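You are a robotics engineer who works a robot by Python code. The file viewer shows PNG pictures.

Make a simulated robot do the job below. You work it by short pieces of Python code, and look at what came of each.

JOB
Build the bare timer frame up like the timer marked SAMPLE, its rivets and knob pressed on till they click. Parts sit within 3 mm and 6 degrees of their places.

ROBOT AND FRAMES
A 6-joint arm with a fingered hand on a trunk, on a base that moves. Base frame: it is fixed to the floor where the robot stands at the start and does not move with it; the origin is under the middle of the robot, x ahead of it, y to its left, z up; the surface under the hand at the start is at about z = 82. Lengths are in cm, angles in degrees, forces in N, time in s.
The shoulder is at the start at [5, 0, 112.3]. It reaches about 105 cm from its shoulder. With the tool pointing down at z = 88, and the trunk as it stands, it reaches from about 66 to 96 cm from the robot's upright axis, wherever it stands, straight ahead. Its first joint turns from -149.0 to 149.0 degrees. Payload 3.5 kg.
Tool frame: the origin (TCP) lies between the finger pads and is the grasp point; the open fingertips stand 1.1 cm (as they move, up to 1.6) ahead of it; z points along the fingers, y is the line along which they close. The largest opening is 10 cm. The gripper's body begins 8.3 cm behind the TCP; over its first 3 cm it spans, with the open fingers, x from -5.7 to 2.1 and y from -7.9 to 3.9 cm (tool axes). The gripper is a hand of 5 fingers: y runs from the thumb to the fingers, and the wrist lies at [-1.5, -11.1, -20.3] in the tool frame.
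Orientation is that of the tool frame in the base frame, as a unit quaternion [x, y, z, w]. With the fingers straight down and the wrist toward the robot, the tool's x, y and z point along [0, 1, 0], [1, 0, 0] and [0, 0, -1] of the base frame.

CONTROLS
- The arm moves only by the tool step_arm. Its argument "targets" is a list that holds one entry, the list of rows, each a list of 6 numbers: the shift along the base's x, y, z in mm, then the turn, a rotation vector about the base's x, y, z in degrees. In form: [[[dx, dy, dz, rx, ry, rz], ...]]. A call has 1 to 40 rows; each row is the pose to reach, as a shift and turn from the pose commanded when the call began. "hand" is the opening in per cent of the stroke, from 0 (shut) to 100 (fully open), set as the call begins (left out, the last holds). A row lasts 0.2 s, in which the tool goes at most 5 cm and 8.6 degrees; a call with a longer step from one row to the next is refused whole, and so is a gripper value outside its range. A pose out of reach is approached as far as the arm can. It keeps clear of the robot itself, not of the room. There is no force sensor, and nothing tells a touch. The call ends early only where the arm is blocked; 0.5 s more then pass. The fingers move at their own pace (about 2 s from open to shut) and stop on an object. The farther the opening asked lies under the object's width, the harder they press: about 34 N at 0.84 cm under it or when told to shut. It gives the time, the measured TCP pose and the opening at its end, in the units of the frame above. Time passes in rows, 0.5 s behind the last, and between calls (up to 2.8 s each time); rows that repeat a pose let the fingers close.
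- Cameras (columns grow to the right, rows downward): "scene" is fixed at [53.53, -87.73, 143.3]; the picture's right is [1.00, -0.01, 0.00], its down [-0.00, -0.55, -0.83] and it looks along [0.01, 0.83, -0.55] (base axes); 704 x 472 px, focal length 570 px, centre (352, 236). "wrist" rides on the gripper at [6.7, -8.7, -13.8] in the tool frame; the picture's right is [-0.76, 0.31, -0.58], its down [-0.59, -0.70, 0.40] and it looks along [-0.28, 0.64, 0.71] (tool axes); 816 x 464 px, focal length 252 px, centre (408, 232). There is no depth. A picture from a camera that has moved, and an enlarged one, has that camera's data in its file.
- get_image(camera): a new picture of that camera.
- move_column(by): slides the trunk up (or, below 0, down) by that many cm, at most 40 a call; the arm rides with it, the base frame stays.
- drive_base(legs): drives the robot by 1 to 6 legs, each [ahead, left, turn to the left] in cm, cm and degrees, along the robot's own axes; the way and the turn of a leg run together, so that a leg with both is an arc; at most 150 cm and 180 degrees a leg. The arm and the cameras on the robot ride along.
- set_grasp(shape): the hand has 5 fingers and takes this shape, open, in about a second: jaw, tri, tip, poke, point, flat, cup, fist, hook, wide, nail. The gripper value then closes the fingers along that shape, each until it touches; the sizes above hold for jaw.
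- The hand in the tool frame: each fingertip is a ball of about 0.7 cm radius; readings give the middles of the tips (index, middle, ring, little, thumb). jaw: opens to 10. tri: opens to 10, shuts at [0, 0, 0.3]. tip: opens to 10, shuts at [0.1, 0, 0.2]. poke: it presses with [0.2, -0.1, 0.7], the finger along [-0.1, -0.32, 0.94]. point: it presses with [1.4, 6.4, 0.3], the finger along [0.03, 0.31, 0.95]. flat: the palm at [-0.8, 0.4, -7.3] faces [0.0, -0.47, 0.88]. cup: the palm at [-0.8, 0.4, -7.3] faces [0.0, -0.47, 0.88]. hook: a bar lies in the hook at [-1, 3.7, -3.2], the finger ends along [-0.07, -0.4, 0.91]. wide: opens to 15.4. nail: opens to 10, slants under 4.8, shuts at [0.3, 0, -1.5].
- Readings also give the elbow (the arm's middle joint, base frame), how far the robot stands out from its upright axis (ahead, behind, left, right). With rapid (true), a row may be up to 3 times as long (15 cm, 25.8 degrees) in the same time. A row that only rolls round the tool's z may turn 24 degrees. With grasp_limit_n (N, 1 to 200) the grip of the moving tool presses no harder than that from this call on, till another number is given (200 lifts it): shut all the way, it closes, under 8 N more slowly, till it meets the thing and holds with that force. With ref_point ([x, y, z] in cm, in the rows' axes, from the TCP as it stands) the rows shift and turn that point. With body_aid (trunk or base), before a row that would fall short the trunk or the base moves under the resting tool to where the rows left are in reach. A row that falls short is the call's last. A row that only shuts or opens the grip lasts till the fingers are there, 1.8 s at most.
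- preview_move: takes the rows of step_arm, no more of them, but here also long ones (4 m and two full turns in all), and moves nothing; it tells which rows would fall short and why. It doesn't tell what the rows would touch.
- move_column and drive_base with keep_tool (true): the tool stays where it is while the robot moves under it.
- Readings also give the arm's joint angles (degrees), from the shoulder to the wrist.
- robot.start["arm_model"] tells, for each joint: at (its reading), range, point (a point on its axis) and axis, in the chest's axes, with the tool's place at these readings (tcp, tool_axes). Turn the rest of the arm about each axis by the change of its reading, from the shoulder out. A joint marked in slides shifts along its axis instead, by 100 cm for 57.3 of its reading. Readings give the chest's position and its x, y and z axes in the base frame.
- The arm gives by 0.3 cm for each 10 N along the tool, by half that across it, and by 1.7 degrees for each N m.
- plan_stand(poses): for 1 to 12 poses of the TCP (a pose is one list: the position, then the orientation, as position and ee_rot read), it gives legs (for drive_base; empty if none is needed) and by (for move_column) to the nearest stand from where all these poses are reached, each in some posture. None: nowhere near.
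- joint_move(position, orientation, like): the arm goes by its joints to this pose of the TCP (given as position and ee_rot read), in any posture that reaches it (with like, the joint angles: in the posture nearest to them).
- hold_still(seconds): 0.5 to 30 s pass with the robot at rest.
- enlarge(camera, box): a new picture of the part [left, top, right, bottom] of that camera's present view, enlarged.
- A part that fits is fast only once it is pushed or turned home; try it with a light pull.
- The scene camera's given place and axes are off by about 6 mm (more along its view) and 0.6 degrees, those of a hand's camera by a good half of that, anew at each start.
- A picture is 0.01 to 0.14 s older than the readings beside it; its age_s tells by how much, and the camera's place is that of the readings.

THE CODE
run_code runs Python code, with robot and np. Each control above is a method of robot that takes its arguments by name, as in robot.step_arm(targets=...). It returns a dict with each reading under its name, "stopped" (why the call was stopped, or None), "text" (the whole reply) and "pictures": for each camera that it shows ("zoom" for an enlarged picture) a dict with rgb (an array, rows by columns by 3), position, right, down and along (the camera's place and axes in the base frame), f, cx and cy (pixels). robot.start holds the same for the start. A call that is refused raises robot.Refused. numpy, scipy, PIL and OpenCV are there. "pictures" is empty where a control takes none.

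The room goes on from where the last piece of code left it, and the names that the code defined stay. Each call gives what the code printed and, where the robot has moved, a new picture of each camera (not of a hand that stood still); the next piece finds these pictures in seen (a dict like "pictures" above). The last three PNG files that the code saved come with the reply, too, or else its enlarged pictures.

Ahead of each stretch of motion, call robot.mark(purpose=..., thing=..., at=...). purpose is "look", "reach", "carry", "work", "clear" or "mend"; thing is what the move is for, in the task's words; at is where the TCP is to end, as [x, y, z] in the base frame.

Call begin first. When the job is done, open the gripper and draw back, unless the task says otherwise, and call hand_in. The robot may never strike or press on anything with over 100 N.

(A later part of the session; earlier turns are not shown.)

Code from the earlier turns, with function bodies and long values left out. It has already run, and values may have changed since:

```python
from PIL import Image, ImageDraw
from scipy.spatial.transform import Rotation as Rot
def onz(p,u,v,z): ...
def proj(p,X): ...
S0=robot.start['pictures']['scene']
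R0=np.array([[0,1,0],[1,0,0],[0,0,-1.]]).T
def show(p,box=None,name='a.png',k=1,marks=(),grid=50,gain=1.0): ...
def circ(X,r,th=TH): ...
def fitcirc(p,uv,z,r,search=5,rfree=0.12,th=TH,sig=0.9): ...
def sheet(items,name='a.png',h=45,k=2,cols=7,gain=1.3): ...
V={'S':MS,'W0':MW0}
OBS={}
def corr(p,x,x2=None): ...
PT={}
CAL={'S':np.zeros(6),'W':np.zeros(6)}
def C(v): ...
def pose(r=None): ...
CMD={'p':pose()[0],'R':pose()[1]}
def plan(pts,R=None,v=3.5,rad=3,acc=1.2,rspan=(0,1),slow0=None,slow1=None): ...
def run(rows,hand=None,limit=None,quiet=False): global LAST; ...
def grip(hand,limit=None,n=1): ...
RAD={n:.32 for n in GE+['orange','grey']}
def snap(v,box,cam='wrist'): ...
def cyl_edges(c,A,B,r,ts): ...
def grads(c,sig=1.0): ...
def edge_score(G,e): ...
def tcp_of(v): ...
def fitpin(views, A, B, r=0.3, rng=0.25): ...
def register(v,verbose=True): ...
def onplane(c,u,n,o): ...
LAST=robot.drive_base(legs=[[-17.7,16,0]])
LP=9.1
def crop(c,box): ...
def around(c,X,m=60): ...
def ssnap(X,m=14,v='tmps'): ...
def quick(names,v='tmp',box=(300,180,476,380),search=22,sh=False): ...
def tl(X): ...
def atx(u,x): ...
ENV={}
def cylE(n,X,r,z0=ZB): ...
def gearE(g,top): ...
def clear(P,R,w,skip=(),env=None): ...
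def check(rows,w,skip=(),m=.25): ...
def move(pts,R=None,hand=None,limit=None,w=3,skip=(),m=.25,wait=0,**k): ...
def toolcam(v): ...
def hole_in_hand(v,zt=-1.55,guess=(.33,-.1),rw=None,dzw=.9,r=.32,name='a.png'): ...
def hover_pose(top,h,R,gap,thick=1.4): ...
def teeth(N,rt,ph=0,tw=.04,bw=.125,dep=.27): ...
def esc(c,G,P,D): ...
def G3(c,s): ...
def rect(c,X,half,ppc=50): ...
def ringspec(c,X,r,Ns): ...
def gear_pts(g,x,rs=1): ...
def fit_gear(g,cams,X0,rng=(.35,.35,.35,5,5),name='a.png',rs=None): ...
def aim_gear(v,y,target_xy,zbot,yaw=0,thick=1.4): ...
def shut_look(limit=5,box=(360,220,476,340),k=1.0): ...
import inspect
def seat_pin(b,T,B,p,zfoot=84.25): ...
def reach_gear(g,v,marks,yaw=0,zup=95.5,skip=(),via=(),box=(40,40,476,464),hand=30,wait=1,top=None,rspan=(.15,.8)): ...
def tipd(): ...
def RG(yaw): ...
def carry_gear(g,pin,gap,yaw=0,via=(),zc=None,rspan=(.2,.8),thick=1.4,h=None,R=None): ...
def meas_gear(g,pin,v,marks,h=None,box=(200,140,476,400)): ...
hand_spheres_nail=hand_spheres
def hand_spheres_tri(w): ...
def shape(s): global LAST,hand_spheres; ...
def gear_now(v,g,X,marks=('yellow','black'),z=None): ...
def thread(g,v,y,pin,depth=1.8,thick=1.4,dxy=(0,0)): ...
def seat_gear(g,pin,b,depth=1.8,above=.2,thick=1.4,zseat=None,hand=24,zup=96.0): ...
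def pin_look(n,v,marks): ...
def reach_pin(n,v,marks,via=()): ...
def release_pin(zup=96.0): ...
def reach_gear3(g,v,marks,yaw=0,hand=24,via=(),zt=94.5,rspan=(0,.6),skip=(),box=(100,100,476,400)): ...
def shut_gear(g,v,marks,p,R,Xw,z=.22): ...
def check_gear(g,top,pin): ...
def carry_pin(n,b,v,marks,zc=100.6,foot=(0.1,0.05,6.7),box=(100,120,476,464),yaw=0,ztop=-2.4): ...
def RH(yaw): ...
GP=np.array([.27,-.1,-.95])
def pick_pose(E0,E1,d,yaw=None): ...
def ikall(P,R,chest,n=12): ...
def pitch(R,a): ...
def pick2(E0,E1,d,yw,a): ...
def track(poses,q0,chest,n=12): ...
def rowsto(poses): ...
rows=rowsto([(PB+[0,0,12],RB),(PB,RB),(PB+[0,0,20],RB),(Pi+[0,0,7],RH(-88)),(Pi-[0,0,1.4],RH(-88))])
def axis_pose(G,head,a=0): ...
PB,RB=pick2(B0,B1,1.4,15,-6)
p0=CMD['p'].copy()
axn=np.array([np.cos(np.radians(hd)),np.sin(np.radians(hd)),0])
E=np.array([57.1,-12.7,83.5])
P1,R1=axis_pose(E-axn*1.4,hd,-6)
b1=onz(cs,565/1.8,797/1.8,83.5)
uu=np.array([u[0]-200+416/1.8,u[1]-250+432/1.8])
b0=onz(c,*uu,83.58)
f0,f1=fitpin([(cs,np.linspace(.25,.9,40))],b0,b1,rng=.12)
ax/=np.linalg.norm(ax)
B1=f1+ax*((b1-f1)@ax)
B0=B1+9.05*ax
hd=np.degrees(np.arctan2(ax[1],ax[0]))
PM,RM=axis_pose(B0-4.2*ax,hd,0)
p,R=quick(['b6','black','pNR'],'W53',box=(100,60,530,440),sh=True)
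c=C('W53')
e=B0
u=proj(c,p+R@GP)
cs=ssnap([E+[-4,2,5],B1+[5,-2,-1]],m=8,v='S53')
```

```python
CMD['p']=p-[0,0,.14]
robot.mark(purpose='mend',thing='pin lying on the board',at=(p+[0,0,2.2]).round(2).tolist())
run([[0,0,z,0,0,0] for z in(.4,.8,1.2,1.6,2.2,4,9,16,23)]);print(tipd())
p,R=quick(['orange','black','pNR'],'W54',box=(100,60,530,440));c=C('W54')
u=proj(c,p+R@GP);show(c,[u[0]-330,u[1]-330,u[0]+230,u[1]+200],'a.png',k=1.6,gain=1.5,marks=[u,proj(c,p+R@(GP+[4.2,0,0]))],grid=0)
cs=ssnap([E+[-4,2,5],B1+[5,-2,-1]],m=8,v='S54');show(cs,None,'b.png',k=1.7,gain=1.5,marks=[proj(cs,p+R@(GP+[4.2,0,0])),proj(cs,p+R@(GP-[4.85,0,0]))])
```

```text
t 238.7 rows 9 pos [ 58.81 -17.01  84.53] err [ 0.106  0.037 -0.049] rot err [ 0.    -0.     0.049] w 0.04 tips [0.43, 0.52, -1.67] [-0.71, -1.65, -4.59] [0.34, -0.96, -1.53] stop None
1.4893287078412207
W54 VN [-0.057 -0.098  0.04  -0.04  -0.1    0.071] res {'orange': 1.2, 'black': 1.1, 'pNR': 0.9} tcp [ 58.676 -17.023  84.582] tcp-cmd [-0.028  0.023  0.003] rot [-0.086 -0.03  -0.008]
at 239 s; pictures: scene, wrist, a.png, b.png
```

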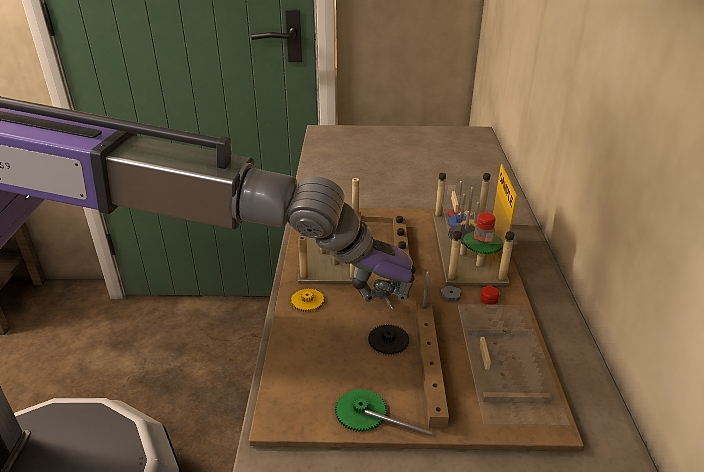

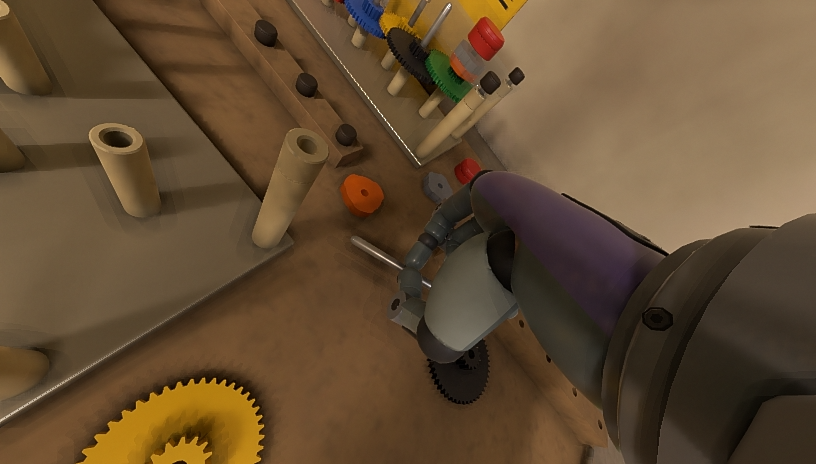

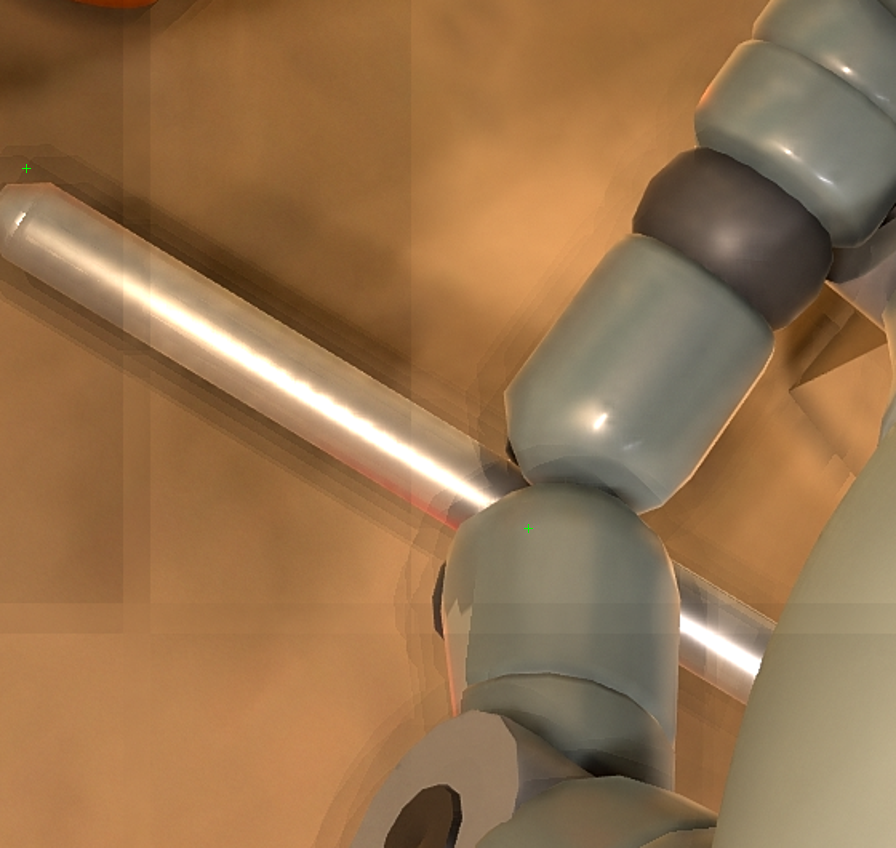

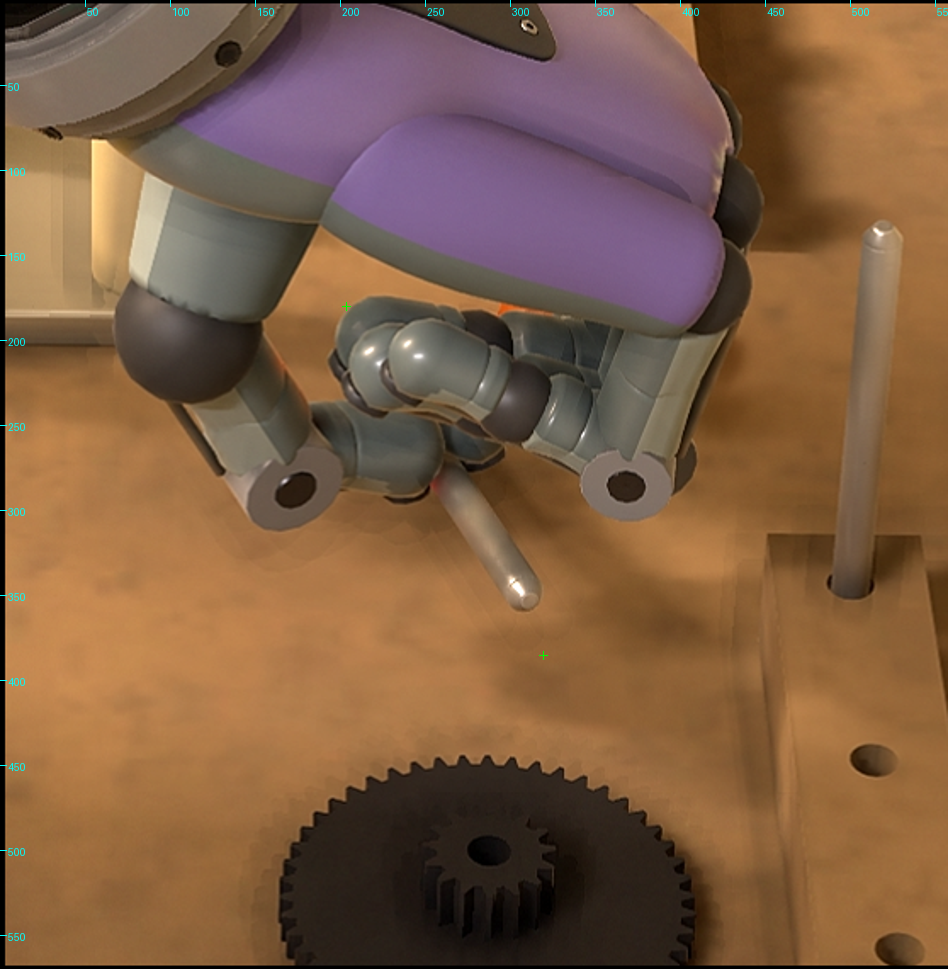

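```python
from scipy.optimize import differential_evolution
def rod_in_hand(v,cs,tw,ts,g0=None,a0=(0,0),rng=(.3,.3,12,12),top=4.2,ends=()):
    # rod through the groove: offsets y,z at x=GP[0] and two tilts; top = length above the grip
    p,R=tcp_of(v);c=C(v);g0=GP if g0 is None else g0
    def geo(x):
        g=np.array([GP[0],g0[1]+x[0],g0[2]+x[1]]);a=np.array([1,np.tan(np.radians(a0[0]+x[2])),np.tan(np.radians(a0[1]+x[3]))]);a/=np.linalg.norm(a);return g,a
    g,a=geo(np.zeros(4));cw=around(c,[p+R@(g+a*top),p+R@(g-a*(LP-top))],120)
    Gw,Gs=grads(cw,1.6),grads(cs,1.1)
    def sc(x):
        g,a=geo(x);T=p+R@(g+a*top);B=T-R@a*LP;s=0
        for t in tw:
            for e in cyl_edges(cw,T,B,.3,np.linspace(*t,int(60*(t[1]-t[0]))+3)): s+=edge_score(Gw,e)*(t[1]-t[0])
        for t in ts:
            for e in cyl_edges(cs,T,B,.3,np.linspace(*t,int(60*(t[1]-t[0]))+3)): s+=edge_score(Gs,e)*(t[1]-t[0])
        for cam,which,uv in ends: s-=np.sum((proj(cam,T if which=='T' else B)-uv)**2)*.02
        return -s
    x=differential_evolution(sc,[(-r,r) for r in rng],seed=1,tol=1e-4,popsize=20,maxiter=150,polish=False).x
    g,a=geo(x);T=p+R@(g+a*top);B=T-R@a*LP
    for cam,n,k in((cw,'a.png',1.1),(cs,'b.png',1.8)):
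        show(cam,None,n,k=k,gain=1.5,marks=list(cyl_edges(cam,T,B,.3,np.linspace(.03,.97,50)))+[proj(cam,T),proj(cam,B)])
    print('grip',g,'axis',a,np.degrees(np.arcsin(a[1:])),'top',T,'foot',B);return g,a,T,B
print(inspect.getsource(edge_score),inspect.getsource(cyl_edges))
g,a,T,B=rod_in_hand('W54',cs,[(.04,.38),(.62,.7)],[(.62,.95)],a0=(0,8),top=4.25)
```

```text
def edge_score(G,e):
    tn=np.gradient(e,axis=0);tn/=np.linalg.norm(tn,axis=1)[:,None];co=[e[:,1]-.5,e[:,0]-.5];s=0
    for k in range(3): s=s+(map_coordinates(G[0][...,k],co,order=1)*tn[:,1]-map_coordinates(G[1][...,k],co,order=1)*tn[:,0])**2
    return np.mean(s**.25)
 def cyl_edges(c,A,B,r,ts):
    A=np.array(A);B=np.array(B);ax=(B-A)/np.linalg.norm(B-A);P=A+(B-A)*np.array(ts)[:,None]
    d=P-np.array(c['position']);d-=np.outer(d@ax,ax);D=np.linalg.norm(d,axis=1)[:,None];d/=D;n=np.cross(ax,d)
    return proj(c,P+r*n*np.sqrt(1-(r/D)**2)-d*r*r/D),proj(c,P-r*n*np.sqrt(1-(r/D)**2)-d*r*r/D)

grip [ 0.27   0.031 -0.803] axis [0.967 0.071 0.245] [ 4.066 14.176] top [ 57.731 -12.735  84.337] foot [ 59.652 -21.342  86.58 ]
at 239 s; pictures: a.png, b.png
```

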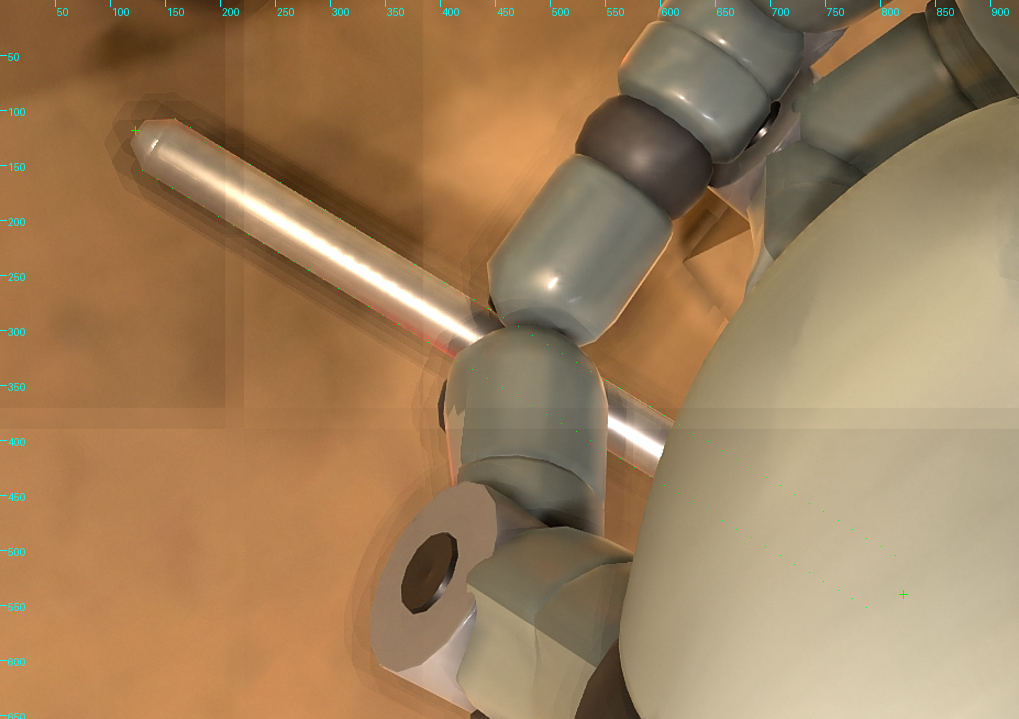

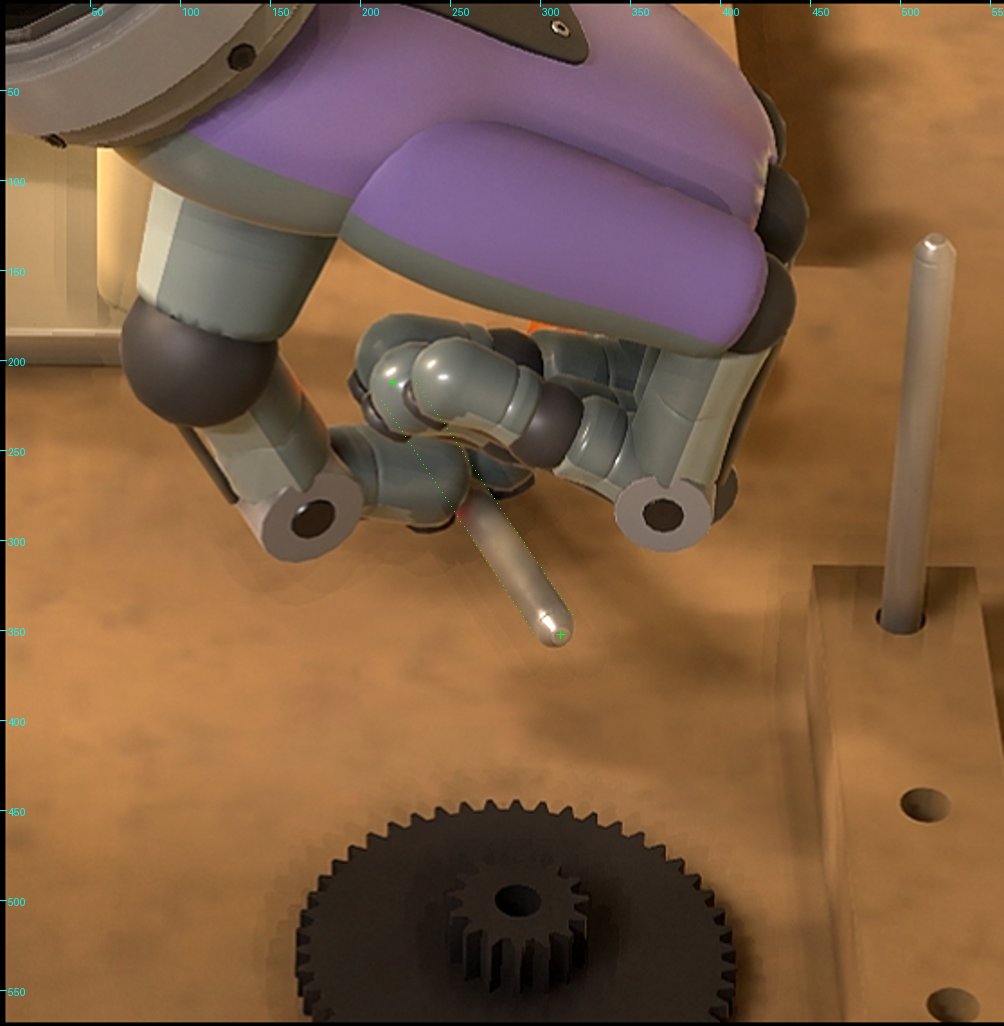

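```python
print(ENV['board'])
ENV['table']=('b',np.array([39.3,-60,70.]),np.array([91,60,82.3]))
def RP(yaw,a):
    # sideways hand, turned so that the rod axis a (tool frame) points straight up
    Rr=RH(yaw);w=Rr@a;k=np.cross(w,[0,0,1.]);s=np.linalg.norm(k)
    return Rot.from_rotvec(k/max(s,1e-9)*np.arctan2(s,w[2])).as_matrix()@Rr
def ins_pose(b,yaw,g,a,Lf,zf): 
    Rr=RP(yaw,a);return PT[b]+[0,0,zf+Lf]-Rr@g,Rr
Lf=LP-4.25
for b in('b6','b5','b4'):
    print(b,[(yw,)+clear(*ins_pose(b,yw,g,a,Lf,-.7),1.2) for yw in(-120,-116,-112,-108,-104,-100,-90,-80,-70)])
chest=np.array(LAST['chest position']);print(chest,LAST['joint angles'])
for b,yw in(('b6',-114),('b5',-90)):
    P,Rr=ins_pose(b,yw,g,a,Lf,-.7);print(b,P,ikall(P,Rr,chest),'wrist',P+Rr@[-1.5,-11.1,-20.3])
```

```text
('b', array([ 30, -60,   0]), array([95. , 60. , 83.2]))
b6 [(-120, -3.21, 'board', 'flange'), (-116, -3.21, 'board', 'flange'), (-112, -3.21, 'board', 'flange'), (-108, -3.21, 'board', 'flange'), (-104, -3.21, 'board', 'flange'), (-100, -3.21, 'board', 'flange'), (-90, -3.21, 'board', 'flange'), (-80, -3.21, 'board', 'flange'), (-70, -3.19, 'board', 'flange')]
b5 [(-120, -3.85, 'board', 'flange'), (-116, -3.85, 'board', 'flange'), (-112, -3.85, 'board', 'flange'), (-108, -3.85, 'board', 'flange'), (-104, -3.85, 'board', 'flange'), (-100, -3.85, 'board', 'flange'), (-90, -3.85, 'board', 'flange'), (-80, -3.31, 'board', 'flange'), (-70, -2.92, 'board', 'flange')]
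b4 [(-120, -4.5, 'board', 'flange'), (-116, -4.5, 'board', 'flange'), (-112, -4.5, 'board', 'flange'), (-108, -4.5, 'board', 'flange'), (-104, -4.5, 'board', 'flange'), (-100, -4.5, 'board', 'flange'), (-90, -4.5, 'board', 'flange'), (-80, -4.5, 'board', 'flange'), (-70, -4.46, 'board', 'flange')]
[-18.58  -9.98 112.26] [10.5, 83.4, 0.0, 9.0, 20.8, -51.5, -36.0]
b6 [51.461 -6.271 92.702] [[-22.0, 64.0, 8.0, 75.0, 91.0, 32.0], [-22.0, 64.0, 8.0, -105.0, -91.0, -148.0]] wrist [38.294 11.399 85.493]
b5 [49.203 -2.443 92.057] [[-23.0, 60.0, 4.0, 62.0, 73.0, 43.0], [-23.0, 60.0, 4.0, -118.0, -73.0, -137.0]] wrist [29.988  8.343 84.848]
at 239 s; pictures: none, as the robot has not moved
```

```python
cS=corr(S0,CAL['S']);print([onz(cS,*uv,83.2).round(1) for uv in((250,442),(295,208))],[onz(cS,*uv,82.3).round(1) for uv in((234,470),(305,127))])
ENV['board']=('b',np.array([40.5,-45,82.]),np.array([83.,16,83.2]))
def RD(yaw,a):
    # thumb side down, turned so that the rod axis a (tool frame) points straight down
    Rr=Rot.from_euler('z',yaw,degrees=True).as_matrix()@Rot.from_euler('x',-76,degrees=True).as_matrix()@R0
    w=Rr@a;k=np.cross(w,[0,0,-1.]);s=np.linalg.norm(k)
    return Rot.from_rotvec(k/max(s,1e-9)*np.arctan2(s,-w[2])).as_matrix()@Rr
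def ins_pose(b,yaw,g,a,Lf,zf): 
    Rr=RD(yaw,a);return PT[b]+[0,0,zf+Lf]-Rr@g,Rr
YW=(0,15,30,45,60,75,90,105,120,135,150)
for b,extra in(('b4',[]),('b4',['b6']),('b4',['b5','b6']),('b5',[]),('b5',['b4']),('b5',['b4','b6']),('b6',[]),('b6',['b4']),('b6',['b4','b5'])):
    env=dict(ENV)
    for e_ in extra: env['pin'+e_[1]]=('c',np.r_[PT[e_][:2],93.07],.3,83.2)
    print(b,extra,[(yw,)+clear(*ins_pose(b,yw,g,a,4.25,-.7),1.2,env=env)[:2] for yw in YW])
for yw in YW:
    P,Rr=ins_pose('b6',yw,g,a,4.25,-.7);print(yw,ikall(P,Rr,chest,8))
```

```text
[array([ 40.4, -42.7,  83.2]), array([41.7, 15. , 83.2])] [array([ 38.9, -46. ,  82.3]), array([41. , 60.9, 82.3])]
b4 [] [(0, -0.8, 'pin1'), (15, -1.65, 'pin1'), (30, -0.65, 'pin2'), (45, -1.06, 'pin2'), (60, -0.7, 'pin2'), (75, -0.34, 'pin3'), (90, -0.94, 'pin3'), (105, -0.43, 'pin3'), (120, 0.49, 'pin3'), (135, -0.17, 'pNL'), (150, 0.78, 'pNL')]
b4 ['b6'] [(0, -0.8, 'pin1'), (15, -1.65, 'pin1'), (30, -0.65, 'pin2'), (45, -1.06, 'pin2'), (60, -0.7, 'pin2'), (75, -0.34, 'pin3'), (90, -0.94, 'pin3'), (105, -0.43, 'pin3'), (120, -0.22, 'pin6'), (135, -1.17, 'pin6'), (150, -0.91, 'pin6')]
b4 ['b5', 'b6'] [(0, -0.8, 'pin1'), (15, -1.65, 'pin1'), (30, -0.65, 'pin2'), (45, -1.06, 'pin2'), (60, -0.7, 'pin2'), (75, -1.2, 'pin5'), (90, -0.94, 'pin3'), (105, -0.43, 'pin3'), (120, -0.22, 'pin6'), (135, -1.17, 'pin6'), (150, -0.91, 'pin6')]
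b5 [] [(0, -0.31, 'pin2'), (15, -0.05, 'pin3'), (30, -1.07, 'pin3'), (45, -0.53, 'pin3'), (60, -0.09, 'pin3'), (75, 0.97, 'pin3'), (90, 1.47, 'pNL'), (105, 0.91, 'pNL'), (120, 0.75, 'pNL'), (135, 0.7, 'pNL'), (150, -0.23, 'pNL')]
b5 ['b4'] [(0, -0.31, 'pin2'), (15, -0.78, 'pin4'), (30, -1.07, 'pin3'), (45, -0.53, 'pin3'), (60, -0.09, 'pin3'), (75, 0.97, 'pin3'), (90, 1.47, 'pNL'), (105, 0.91, 'pNL'), (120, 0.75, 'pNL'), (135, 0.7, 'pNL'), (150, -0.23, 'pNL')]
b5 ['b4', 'b6'] [(0, -0.31, 'pin2'), (15, -0.78, 'pin4'), (30, -1.07, 'pin3'), (45, -0.53, 'pin3'), (60, -0.09, 'pin3'), (75, 0.97, 'pin3'), (90, 1.47, 'pNL'), (105, 0.91, 'pNL'), (120, 0.19, 'pin6'), (135, -0.53, 'pin6'), (150, -1.11, 'pin6')]
b6 [] [(0, -0.47, 'pin3'), (15, -0.08, 'pin3'), (30, 0.67, 'pin3'), (45, 1.58, 'pNL'), (60, 1.13, 'pNL'), (75, 1.09, 'pNL'), (90, 1.34, 'pNL'), (105, 1.45, 'pNL'), (120, 0.56, 'pNL'), (135, 0.18, 'pNL'), (150, -0.44, 'pNL')]
b6 ['b4'] [(0, -0.47, 'pin3'), (15, -0.36, 'pin4'), (30, -1.12, 'pin4'), (45, -0.19, 'pin4'), (60, 0.33, 'pin4'), (75, 1.07, 'pin4'), (90, 1.34, 'pNL'), (105, 1.45, 'pNL'), (120, 0.56, 'pNL'), (135, 0.18, 'pNL'), (150, -0.44, 'pNL')]
b6 ['b4', 'b5'] [(0, -0.47, 'pin3'), (15, -0.36, 'pin4'), (30, -1.12, 'pin4'), (45, -0.19, 'pin4'), (60, 0.33, 'pin4'), (75, 0.02, 'pin5'), (90, -0.85, 'pin5'), (105, -0.22, 'pin5'), (120, 0.56, 'pNL'), (135, 0.18, 'pNL'), (150, -0.44, 'pNL')]
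0 [[-23.0, 78.0, 7.0, -79.0, -73.0, 14.0], [-23.0, 78.0, 7.0, 101.0, 73.0, -166.0]]
15 [[-21.0, 76.0, 4.0, -82.0, -57.0, 13.0], [-21.0, 76.0, 4.0, 98.0, 57.0, -167.0]]
30 [[-18.0, 75.0, 1.0, -86.0, -39.0, 12.0], [-18.0, 75.0, 1.0, 94.0, 39.0, -168.0]]
45 [[-12.0, 74.0, -1.0, -94.0, -20.0, 15.0], [-12.0, 74.0, -1.0, 86.0, 20.0, -166.0]]
60 [[-5.0, 73.0, -2.0, -33.0, 3.0, -52.0], [-5.0, 73.0, -2.0, 147.0, -3.0, 128.0]]
75 [[2.0, 74.0, -1.0, -87.0, 23.0, -4.0], [2.0, 74.0, -1.0, 93.0, -23.0, 176.0]]
90 [[8.0, 74.0, 0.0, -94.0, 44.0, -3.0], [8.0, 74.0, 0.0, 86.0, -44.0, 177.0]]
105 [[13.0, 76.0, 2.0, -98.0, 63.0, -4.0], [13.0, 76.0, 2.0, 82.0, -63.0, 176.0]]
120 [[15.0, 77.0, 5.0, -102.0, 80.0, -6.0], [15.0, 77.0, 5.0, 78.0, -80.0, 174.0]]
135 [[16.0, 78.0, 8.0, -105.0, 95.0, -8.0], [16.0, 78.0, 8.0, 75.0, -95.0, 172.0]]
150 [[15.0, 79.0, 11.0, -109.0, 108.0, -11.0], [15.0, 79.0, 11.0, 71.0, -108.0, 169.0]]
at 239 s; pictures: none, as the robot has not moved
```

```python
CMD['p']=p.copy()
HELD=None
_hs=hand_spheres_nail
def hand_spheres_rod(w):
    S,lab=hand_spheres_nail(w)
    if HELD is None: return S,lab
    g_,a_,Lf_=HELD;t=np.arange(-(LP-Lf_),Lf_-.3,.3)
    return np.vstack([S,np.c_[g_+t[:,None]*a_,np.full(len(t),.3)]]),lab+['rod']*len(t)
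hand_spheres=hand_spheres_rod;HELD=(g,a,4.25)
Ph,Rh=ins_pose('b6',38,g,a,4.25,.7)
robot.mark(purpose='carry',thing='pin to the last boss',at=Ph.round(2).tolist())
move([np.r_[p[:2],98.5]],v=2.2,w=.5,slow0=(1.5,.8),skip=('board',));print(tipd())
def drive(legs):
    global LAST
    p0,R0_=pose();LAST=robot.drive_base(legs=legs);p1,R1_=pose()
    CMD['p']=CMD['p']+p1-p0;CMD['R']=R1_@R0_.T@CMD['R'];print(LAST['time_s'],LAST['robot x, y, heading'],p1,LAST['stopped'],tipd())
assert tipd()>1.33
drive([[-6,0,0]])
rows=plan([Ph+[0,-2,5.5],Ph],Rh,rad=[2.5],rspan=(0,.72),slow1=(3,1));check(rows,.5,(),.3)
print(len(rows),robot.preview_move(targets=[np.round(rows,3).tolist()])['text'])
```

```text
clearance (1.35, 'r0', 'ring', [58.7, -17.0, 84.6])
t 241.0 rows 9 pos [ 58.77 -16.99  98.47] err [ 0.094  0.033 -0.03 ] rot err [-0.092  0.068  0.049] w 0.04 tips [0.43, 0.52, -1.67] [-0.71, -1.65, -4.59] [0.35, -0.78, -1.51] stop None
1.31224997618594
Traceback (most recent call last):
  File "code150", line 17, in <module>
    assert tipd()>1.33
           ^^^^^^^^^^^
AssertionError
at 241 s; pictures: scene, wrist
```

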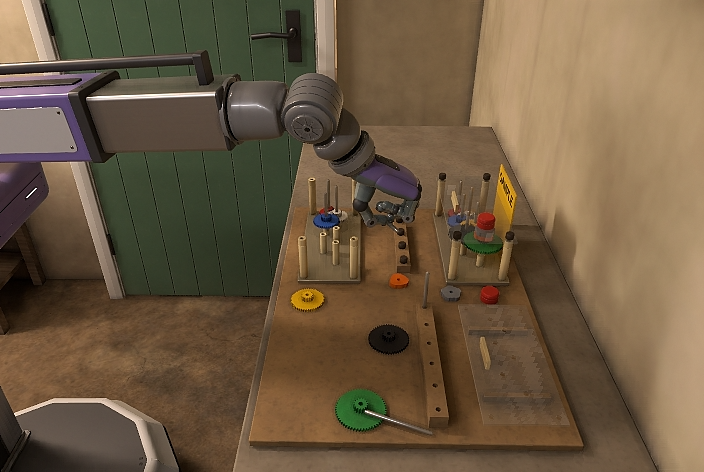

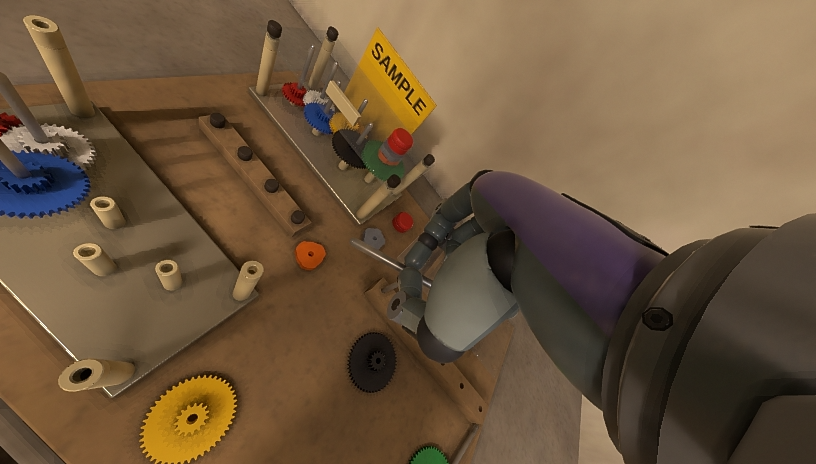

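```python
p,R=quick(['orange','black','pNR','b6','yellow'],'W55',box=(140,160,480,440));c=C('W55')
cs=ssnap([p+[-5,5,3],p+[5,-5,-1]],m=8,v='S55')
g2,a2,T,B=rod_in_hand('W55',cs,[(.04,.38),(.62,.7)],[(.62,.95)],g0=g,a0=(4,14),top=4.25)
im=[]
for v in('W54','W55'):
    cc=C(v);pp,RR=tcp_of(v);u=proj(cc,pp+RR@GP);im.append(show(cc,[u[0]-400,u[1]-260,u[0]+180,u[1]+150],None,k=1.1,gain=1.5,grid=0,marks=[u]))
I=Image.new('RGB',(im[0].width*2,im[0].height));I.paste(im[0],(0,0));I.paste(im[1],(im[0].width,0));I.save('c.png')
```

```text
W55 VN [-0.002 -0.051  0.028 -0.037  0.013  0.022] res {'orange': 1.2, 'black': 0.6, 'pNR': 1.0, 'b6': 0.5, 'yellow': 0.6} tcp [ 58.677 -16.895  98.415] tcp-cmd [ 0.001  0.129 -0.085] rot [-0.153  0.04   0.058]
grip [ 0.27   0.331 -0.567] axis [0.936 0.118 0.332] [ 6.78  19.419] top [ 58.243 -12.591  97.558] foot [ 59.684 -21.044 100.605]
at 241 s; pictures: a.png, b.png, c.png
```

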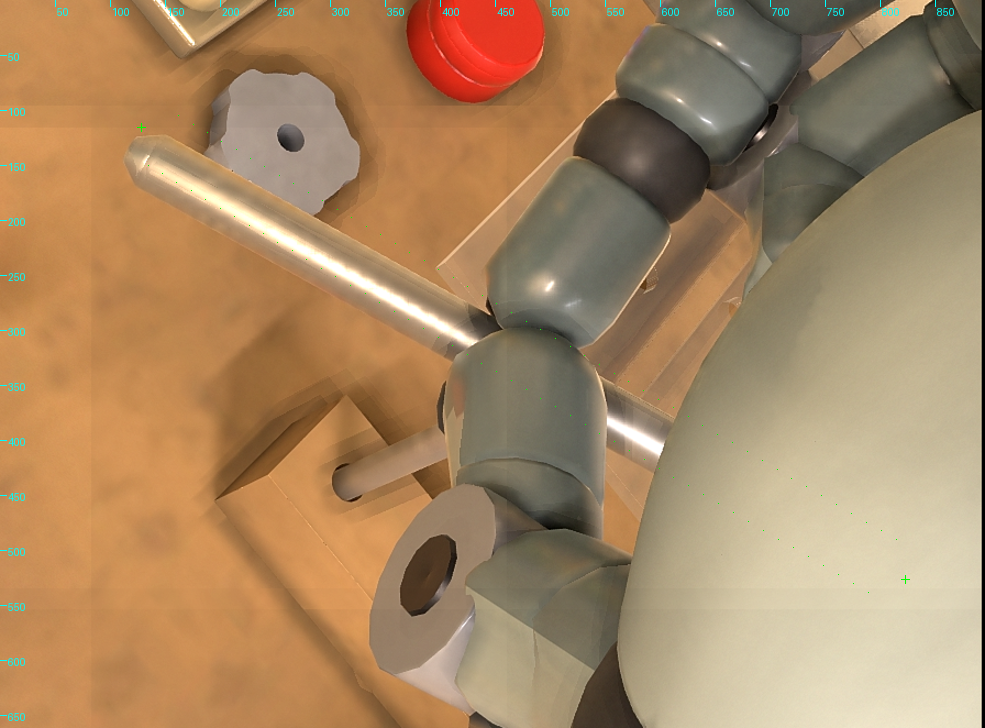

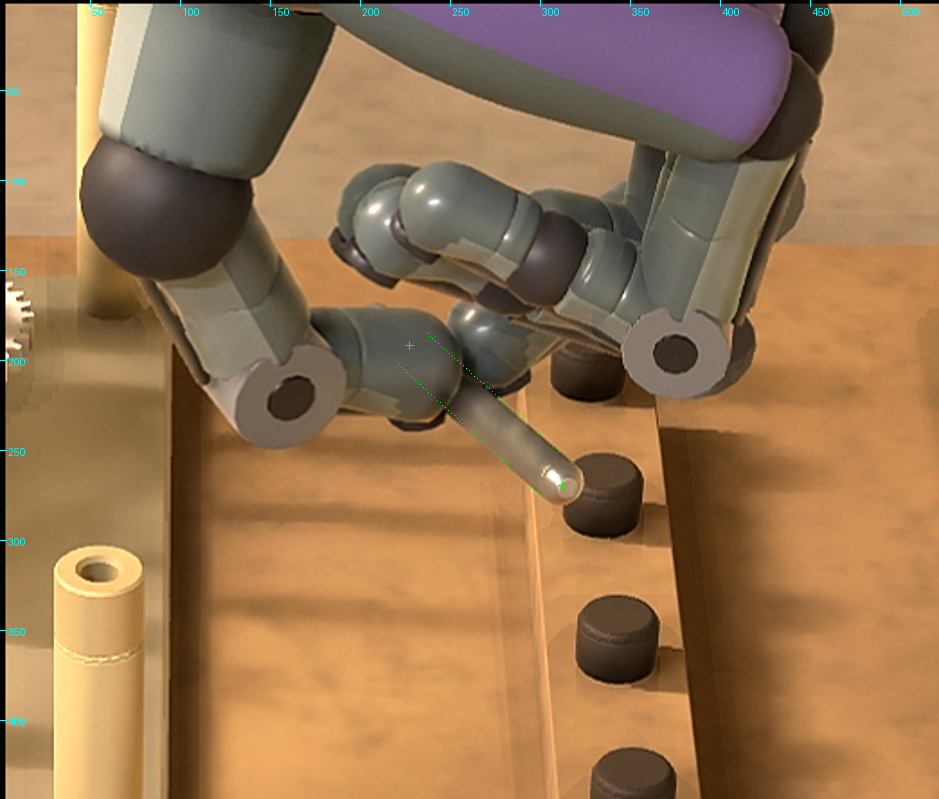

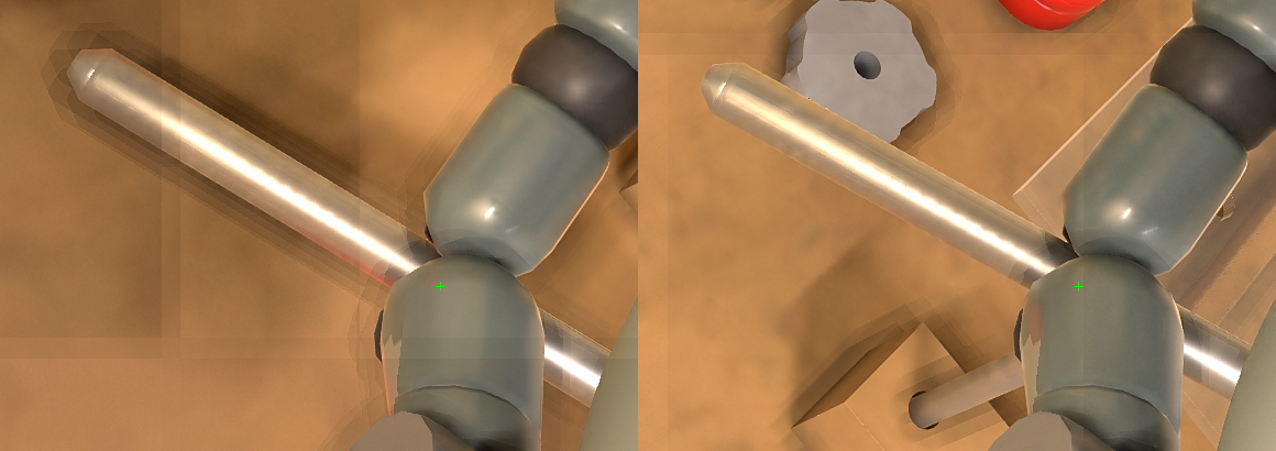

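```python
g2,a2,T,B=rod_in_hand('W55',cs,[(.04,.38),(.62,.68)],[(.62,.95)],g0=g,a0=(3,16),rng=(.1,.1,4,4),top=4.25)
assert abs(np.degrees(np.arcsin(a2[2]))-16.5)<3.5
g,a=g2,a2;HELD=(g,a,4.25);CMD['p']=p.copy()
Ph,Rh=ins_pose('b6',38,g,a,4.25,.8)
drive([[-6,0,0]])
rows=plan([Ph+[0,-2,5.5],Ph],Rh,rad=[2.5],rspan=(0,.72),slow1=(3,1));check(rows,.5,(),.3)
print(len(rows),robot.preview_move(targets=[np.round(rows,3).tolist()])['text'])
```

```text
grip [ 0.27   0.013 -0.845] axis [0.958 0.048 0.282] [ 2.773 16.366] top [ 57.628 -12.676  98.052] foot [ 59.735 -21.143 100.637]
242.4 [-24.92, -9.92, -0.4] [ 52.74 -17.04  98.38] None 1.342609399639374
clearance (0.9, 'b6', 'rod', [51.2, -6.7, 93.7])
19 every row is in reach
fingertips at the last pose, as now bent (base frame): [[50.6, -5.0, 93.7], [47.5, -4.3, 95.9], [47.2, -4.2, 97.5], [47.1, -3.8, 98.6], [49.7, -5.9, 94.0]]
at 242 s; pictures: scene, wrist, a.png, b.png
```

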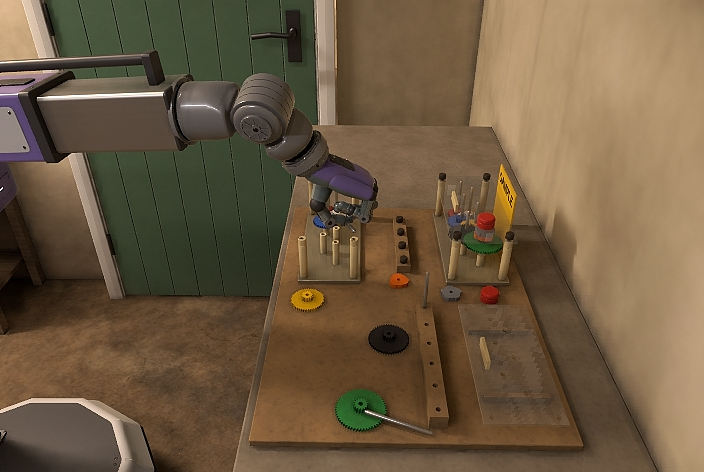

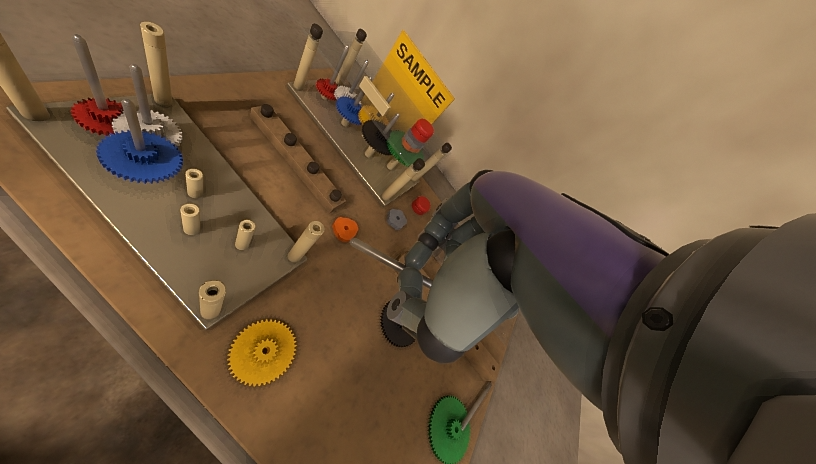

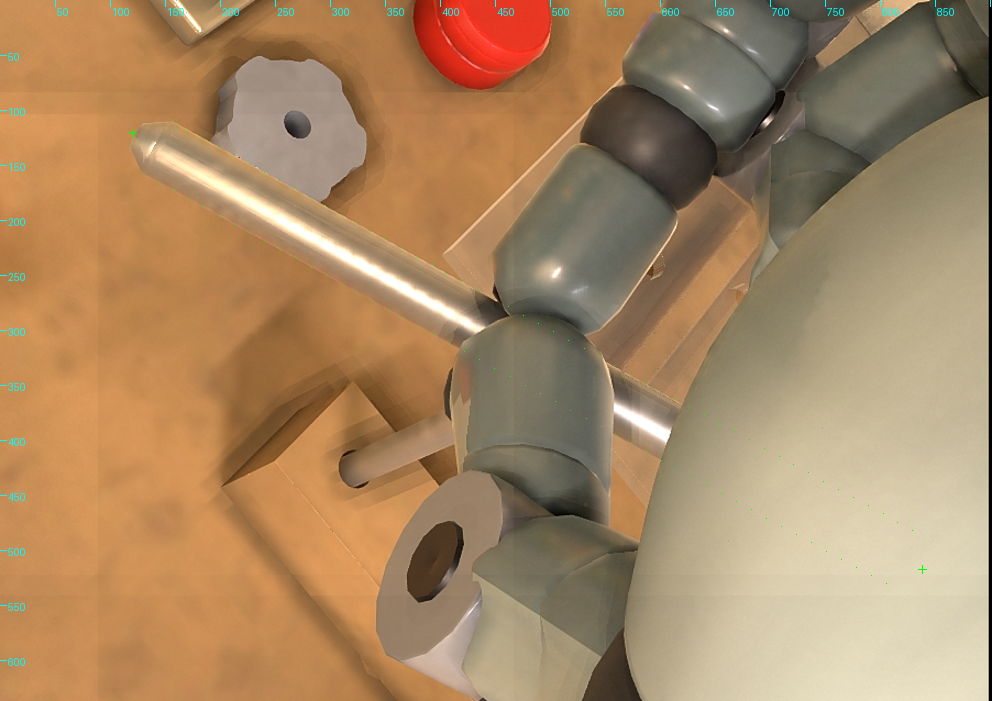

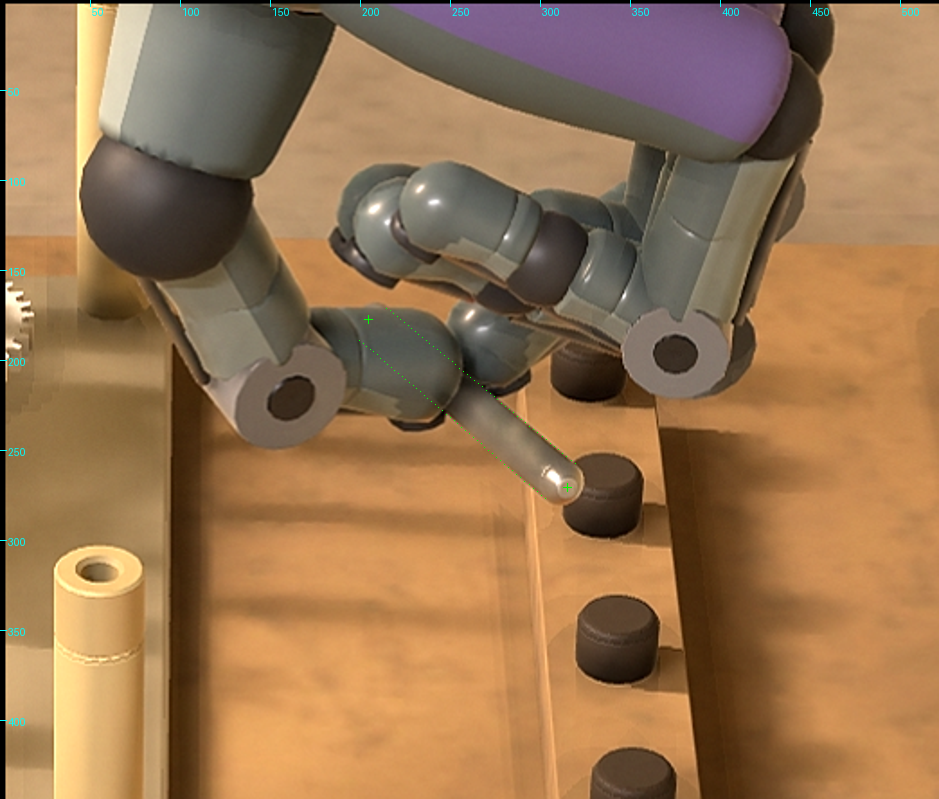

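```python
run(rows);print(tipd(),LAST['joint angles'])
snap('W56',[200,100,520,400]);c=C('W56');p,R=tcp_of('W56')
show(c,None,'a.png',k=.55,gain=1.4,marks=[proj(c,PT[n]) for n in('b6','b5','pNR','pNL','orange','grey','black','r0')],grid=200)
cs=ssnap([PT['b6']+[-7,0,11],PT['b6']+[7,-3,-3]],m=8,v='S56');show(cs,None,'b.png',k=1.7,gain=1.4,marks=[proj(cs,PT['b6'])])
```

```text
t 246.7 rows 19 pos [51.32 -6.67 93.75] err [ 0.101 -0.02   0.06 ] rot err [-0.081  0.121  0.147] w 0.04 tips [0.45, 0.52, -1.71] [-0.71, -1.65, -4.59] [0.32, -0.82, -1.68] stop None
1.34662541190934 [-13.1, 78.4, 0.0, 2.9, -80.0, -26.5, 4.1]
at 247 s; pictures: scene, wrist, a.png, b.png
```

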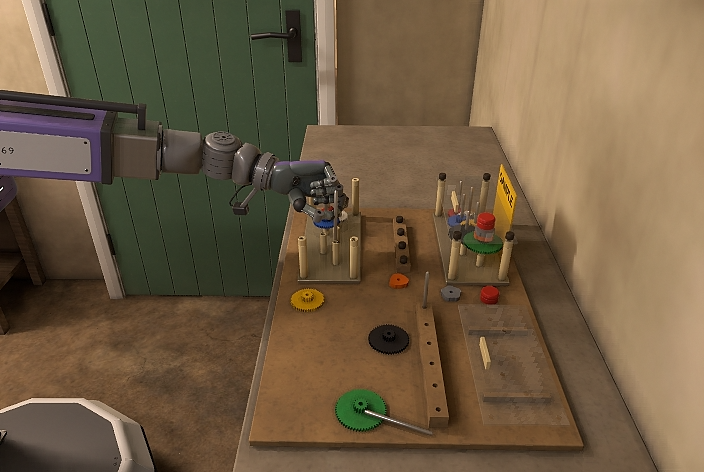

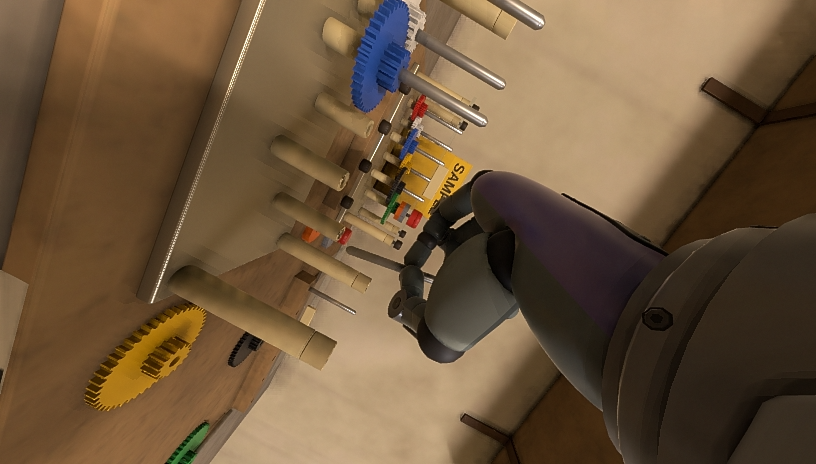

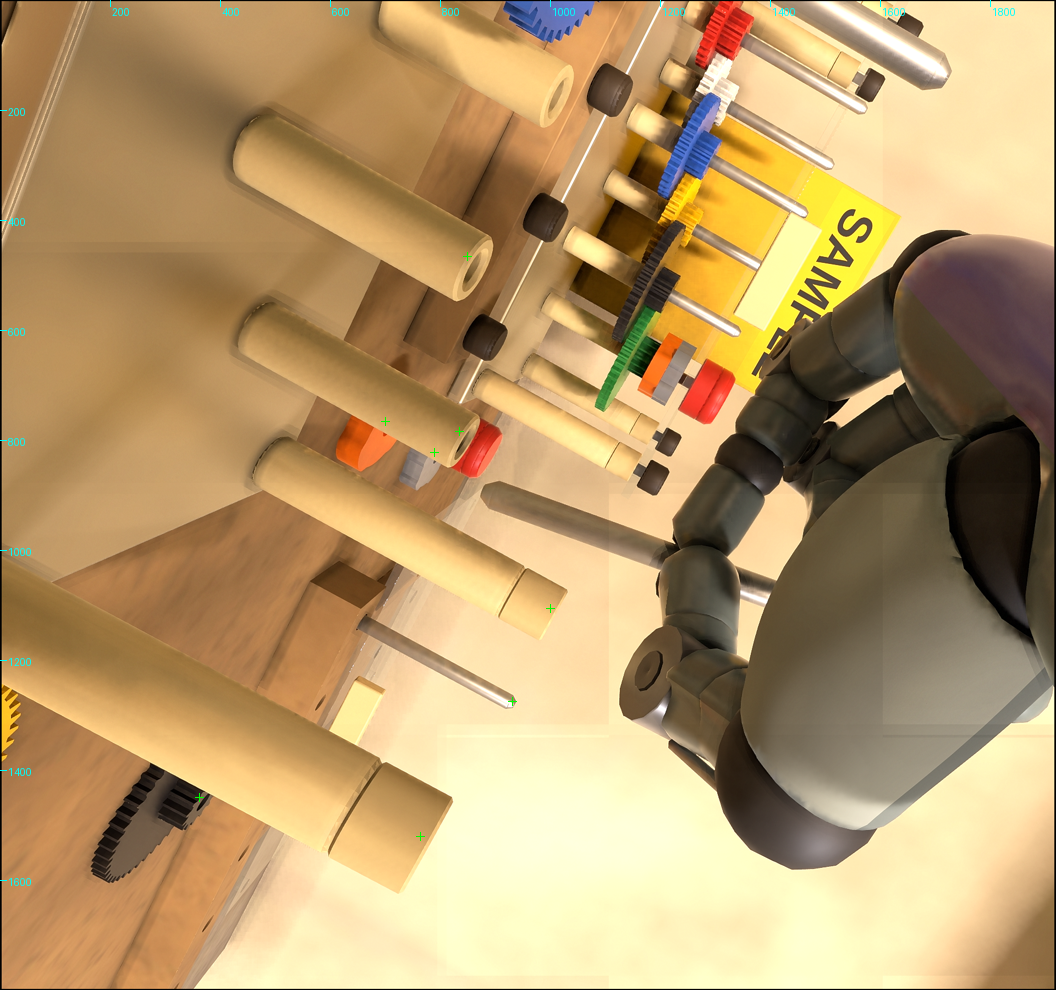

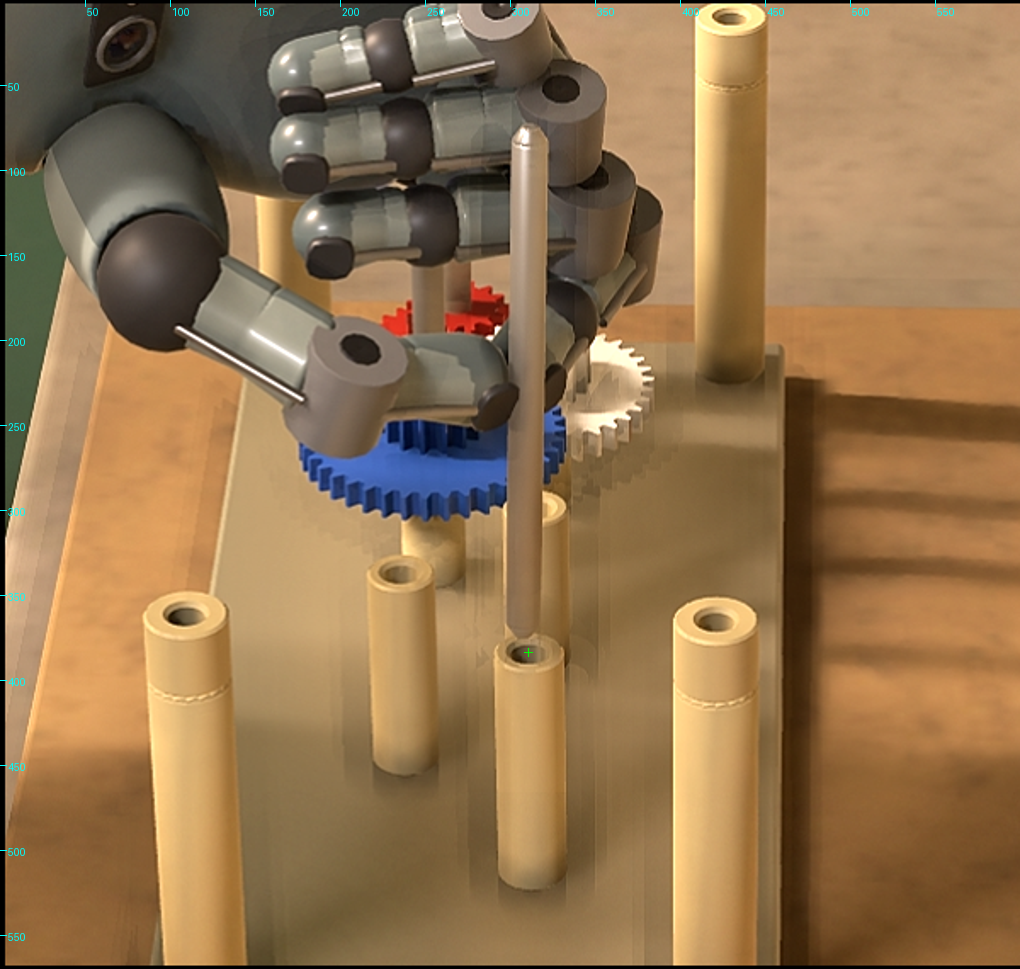

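```python
it=[]
for n,uv in(('b6',(849,800)),('b5',(862,487)),('b4',(1014,175))):
    u,rr=fitcirc(c,np.array(uv,float),PT[n][2],RAD[n],search=6,rfree=.03);OBS['W56',n]=u;it.append((n,V['W56'],u,[proj(c,circ(onz(c,*u,PT[n][2]),rr)),u]))
OBS['W56','pNR']=np.array([1007,1115.]);OBS['W56','pNL']=np.array([776,1535.]);OBS['W56','r0']=np.array([933,1280.])
it+=[(n,V['W56'],OBS['W56',n],[OBS['W56',n]]) for n in('pNR','pNL','r0')]
sheet(it,'c.png',h=95,k=1.2)
register('W56');p,R=tcp_of('W56')
g2,a2,T,B=rod_in_hand('W56',cs,[(.04,.38),(.62,.68)],[(.03,.95)],g0=g,a0=(2,22),rng=(.2,.2,6,7),top=4.25)
print('foot-boss',T-PT['b6'],'up',(B-T)/LP)
```

```text
W56 VN [-0.132 -0.005 -0.002 -0.132  0.172 -0.168] res {'b6': 2.8, 'b5': 1.5, 'b4': 0.5, 'pNR': 2.0, 'pNL': 1.8, 'r0': 2.3} tcp [51.144 -6.667 93.605] tcp-cmd [-0.075 -0.017 -0.085] rot [-0.098  0.059  0.062]
grip [ 0.27   0.093 -0.757] axis [ 0.921 -0.064  0.385] [-3.691 22.632] top [50.626 -6.647 89.358] foot [50.825 -5.218 98.343]
foot-boss [-0.055 -0.703  0.74 ] up [0.022 0.157 0.987]
at 247 s; pictures: c.png, a.png, b.png
```

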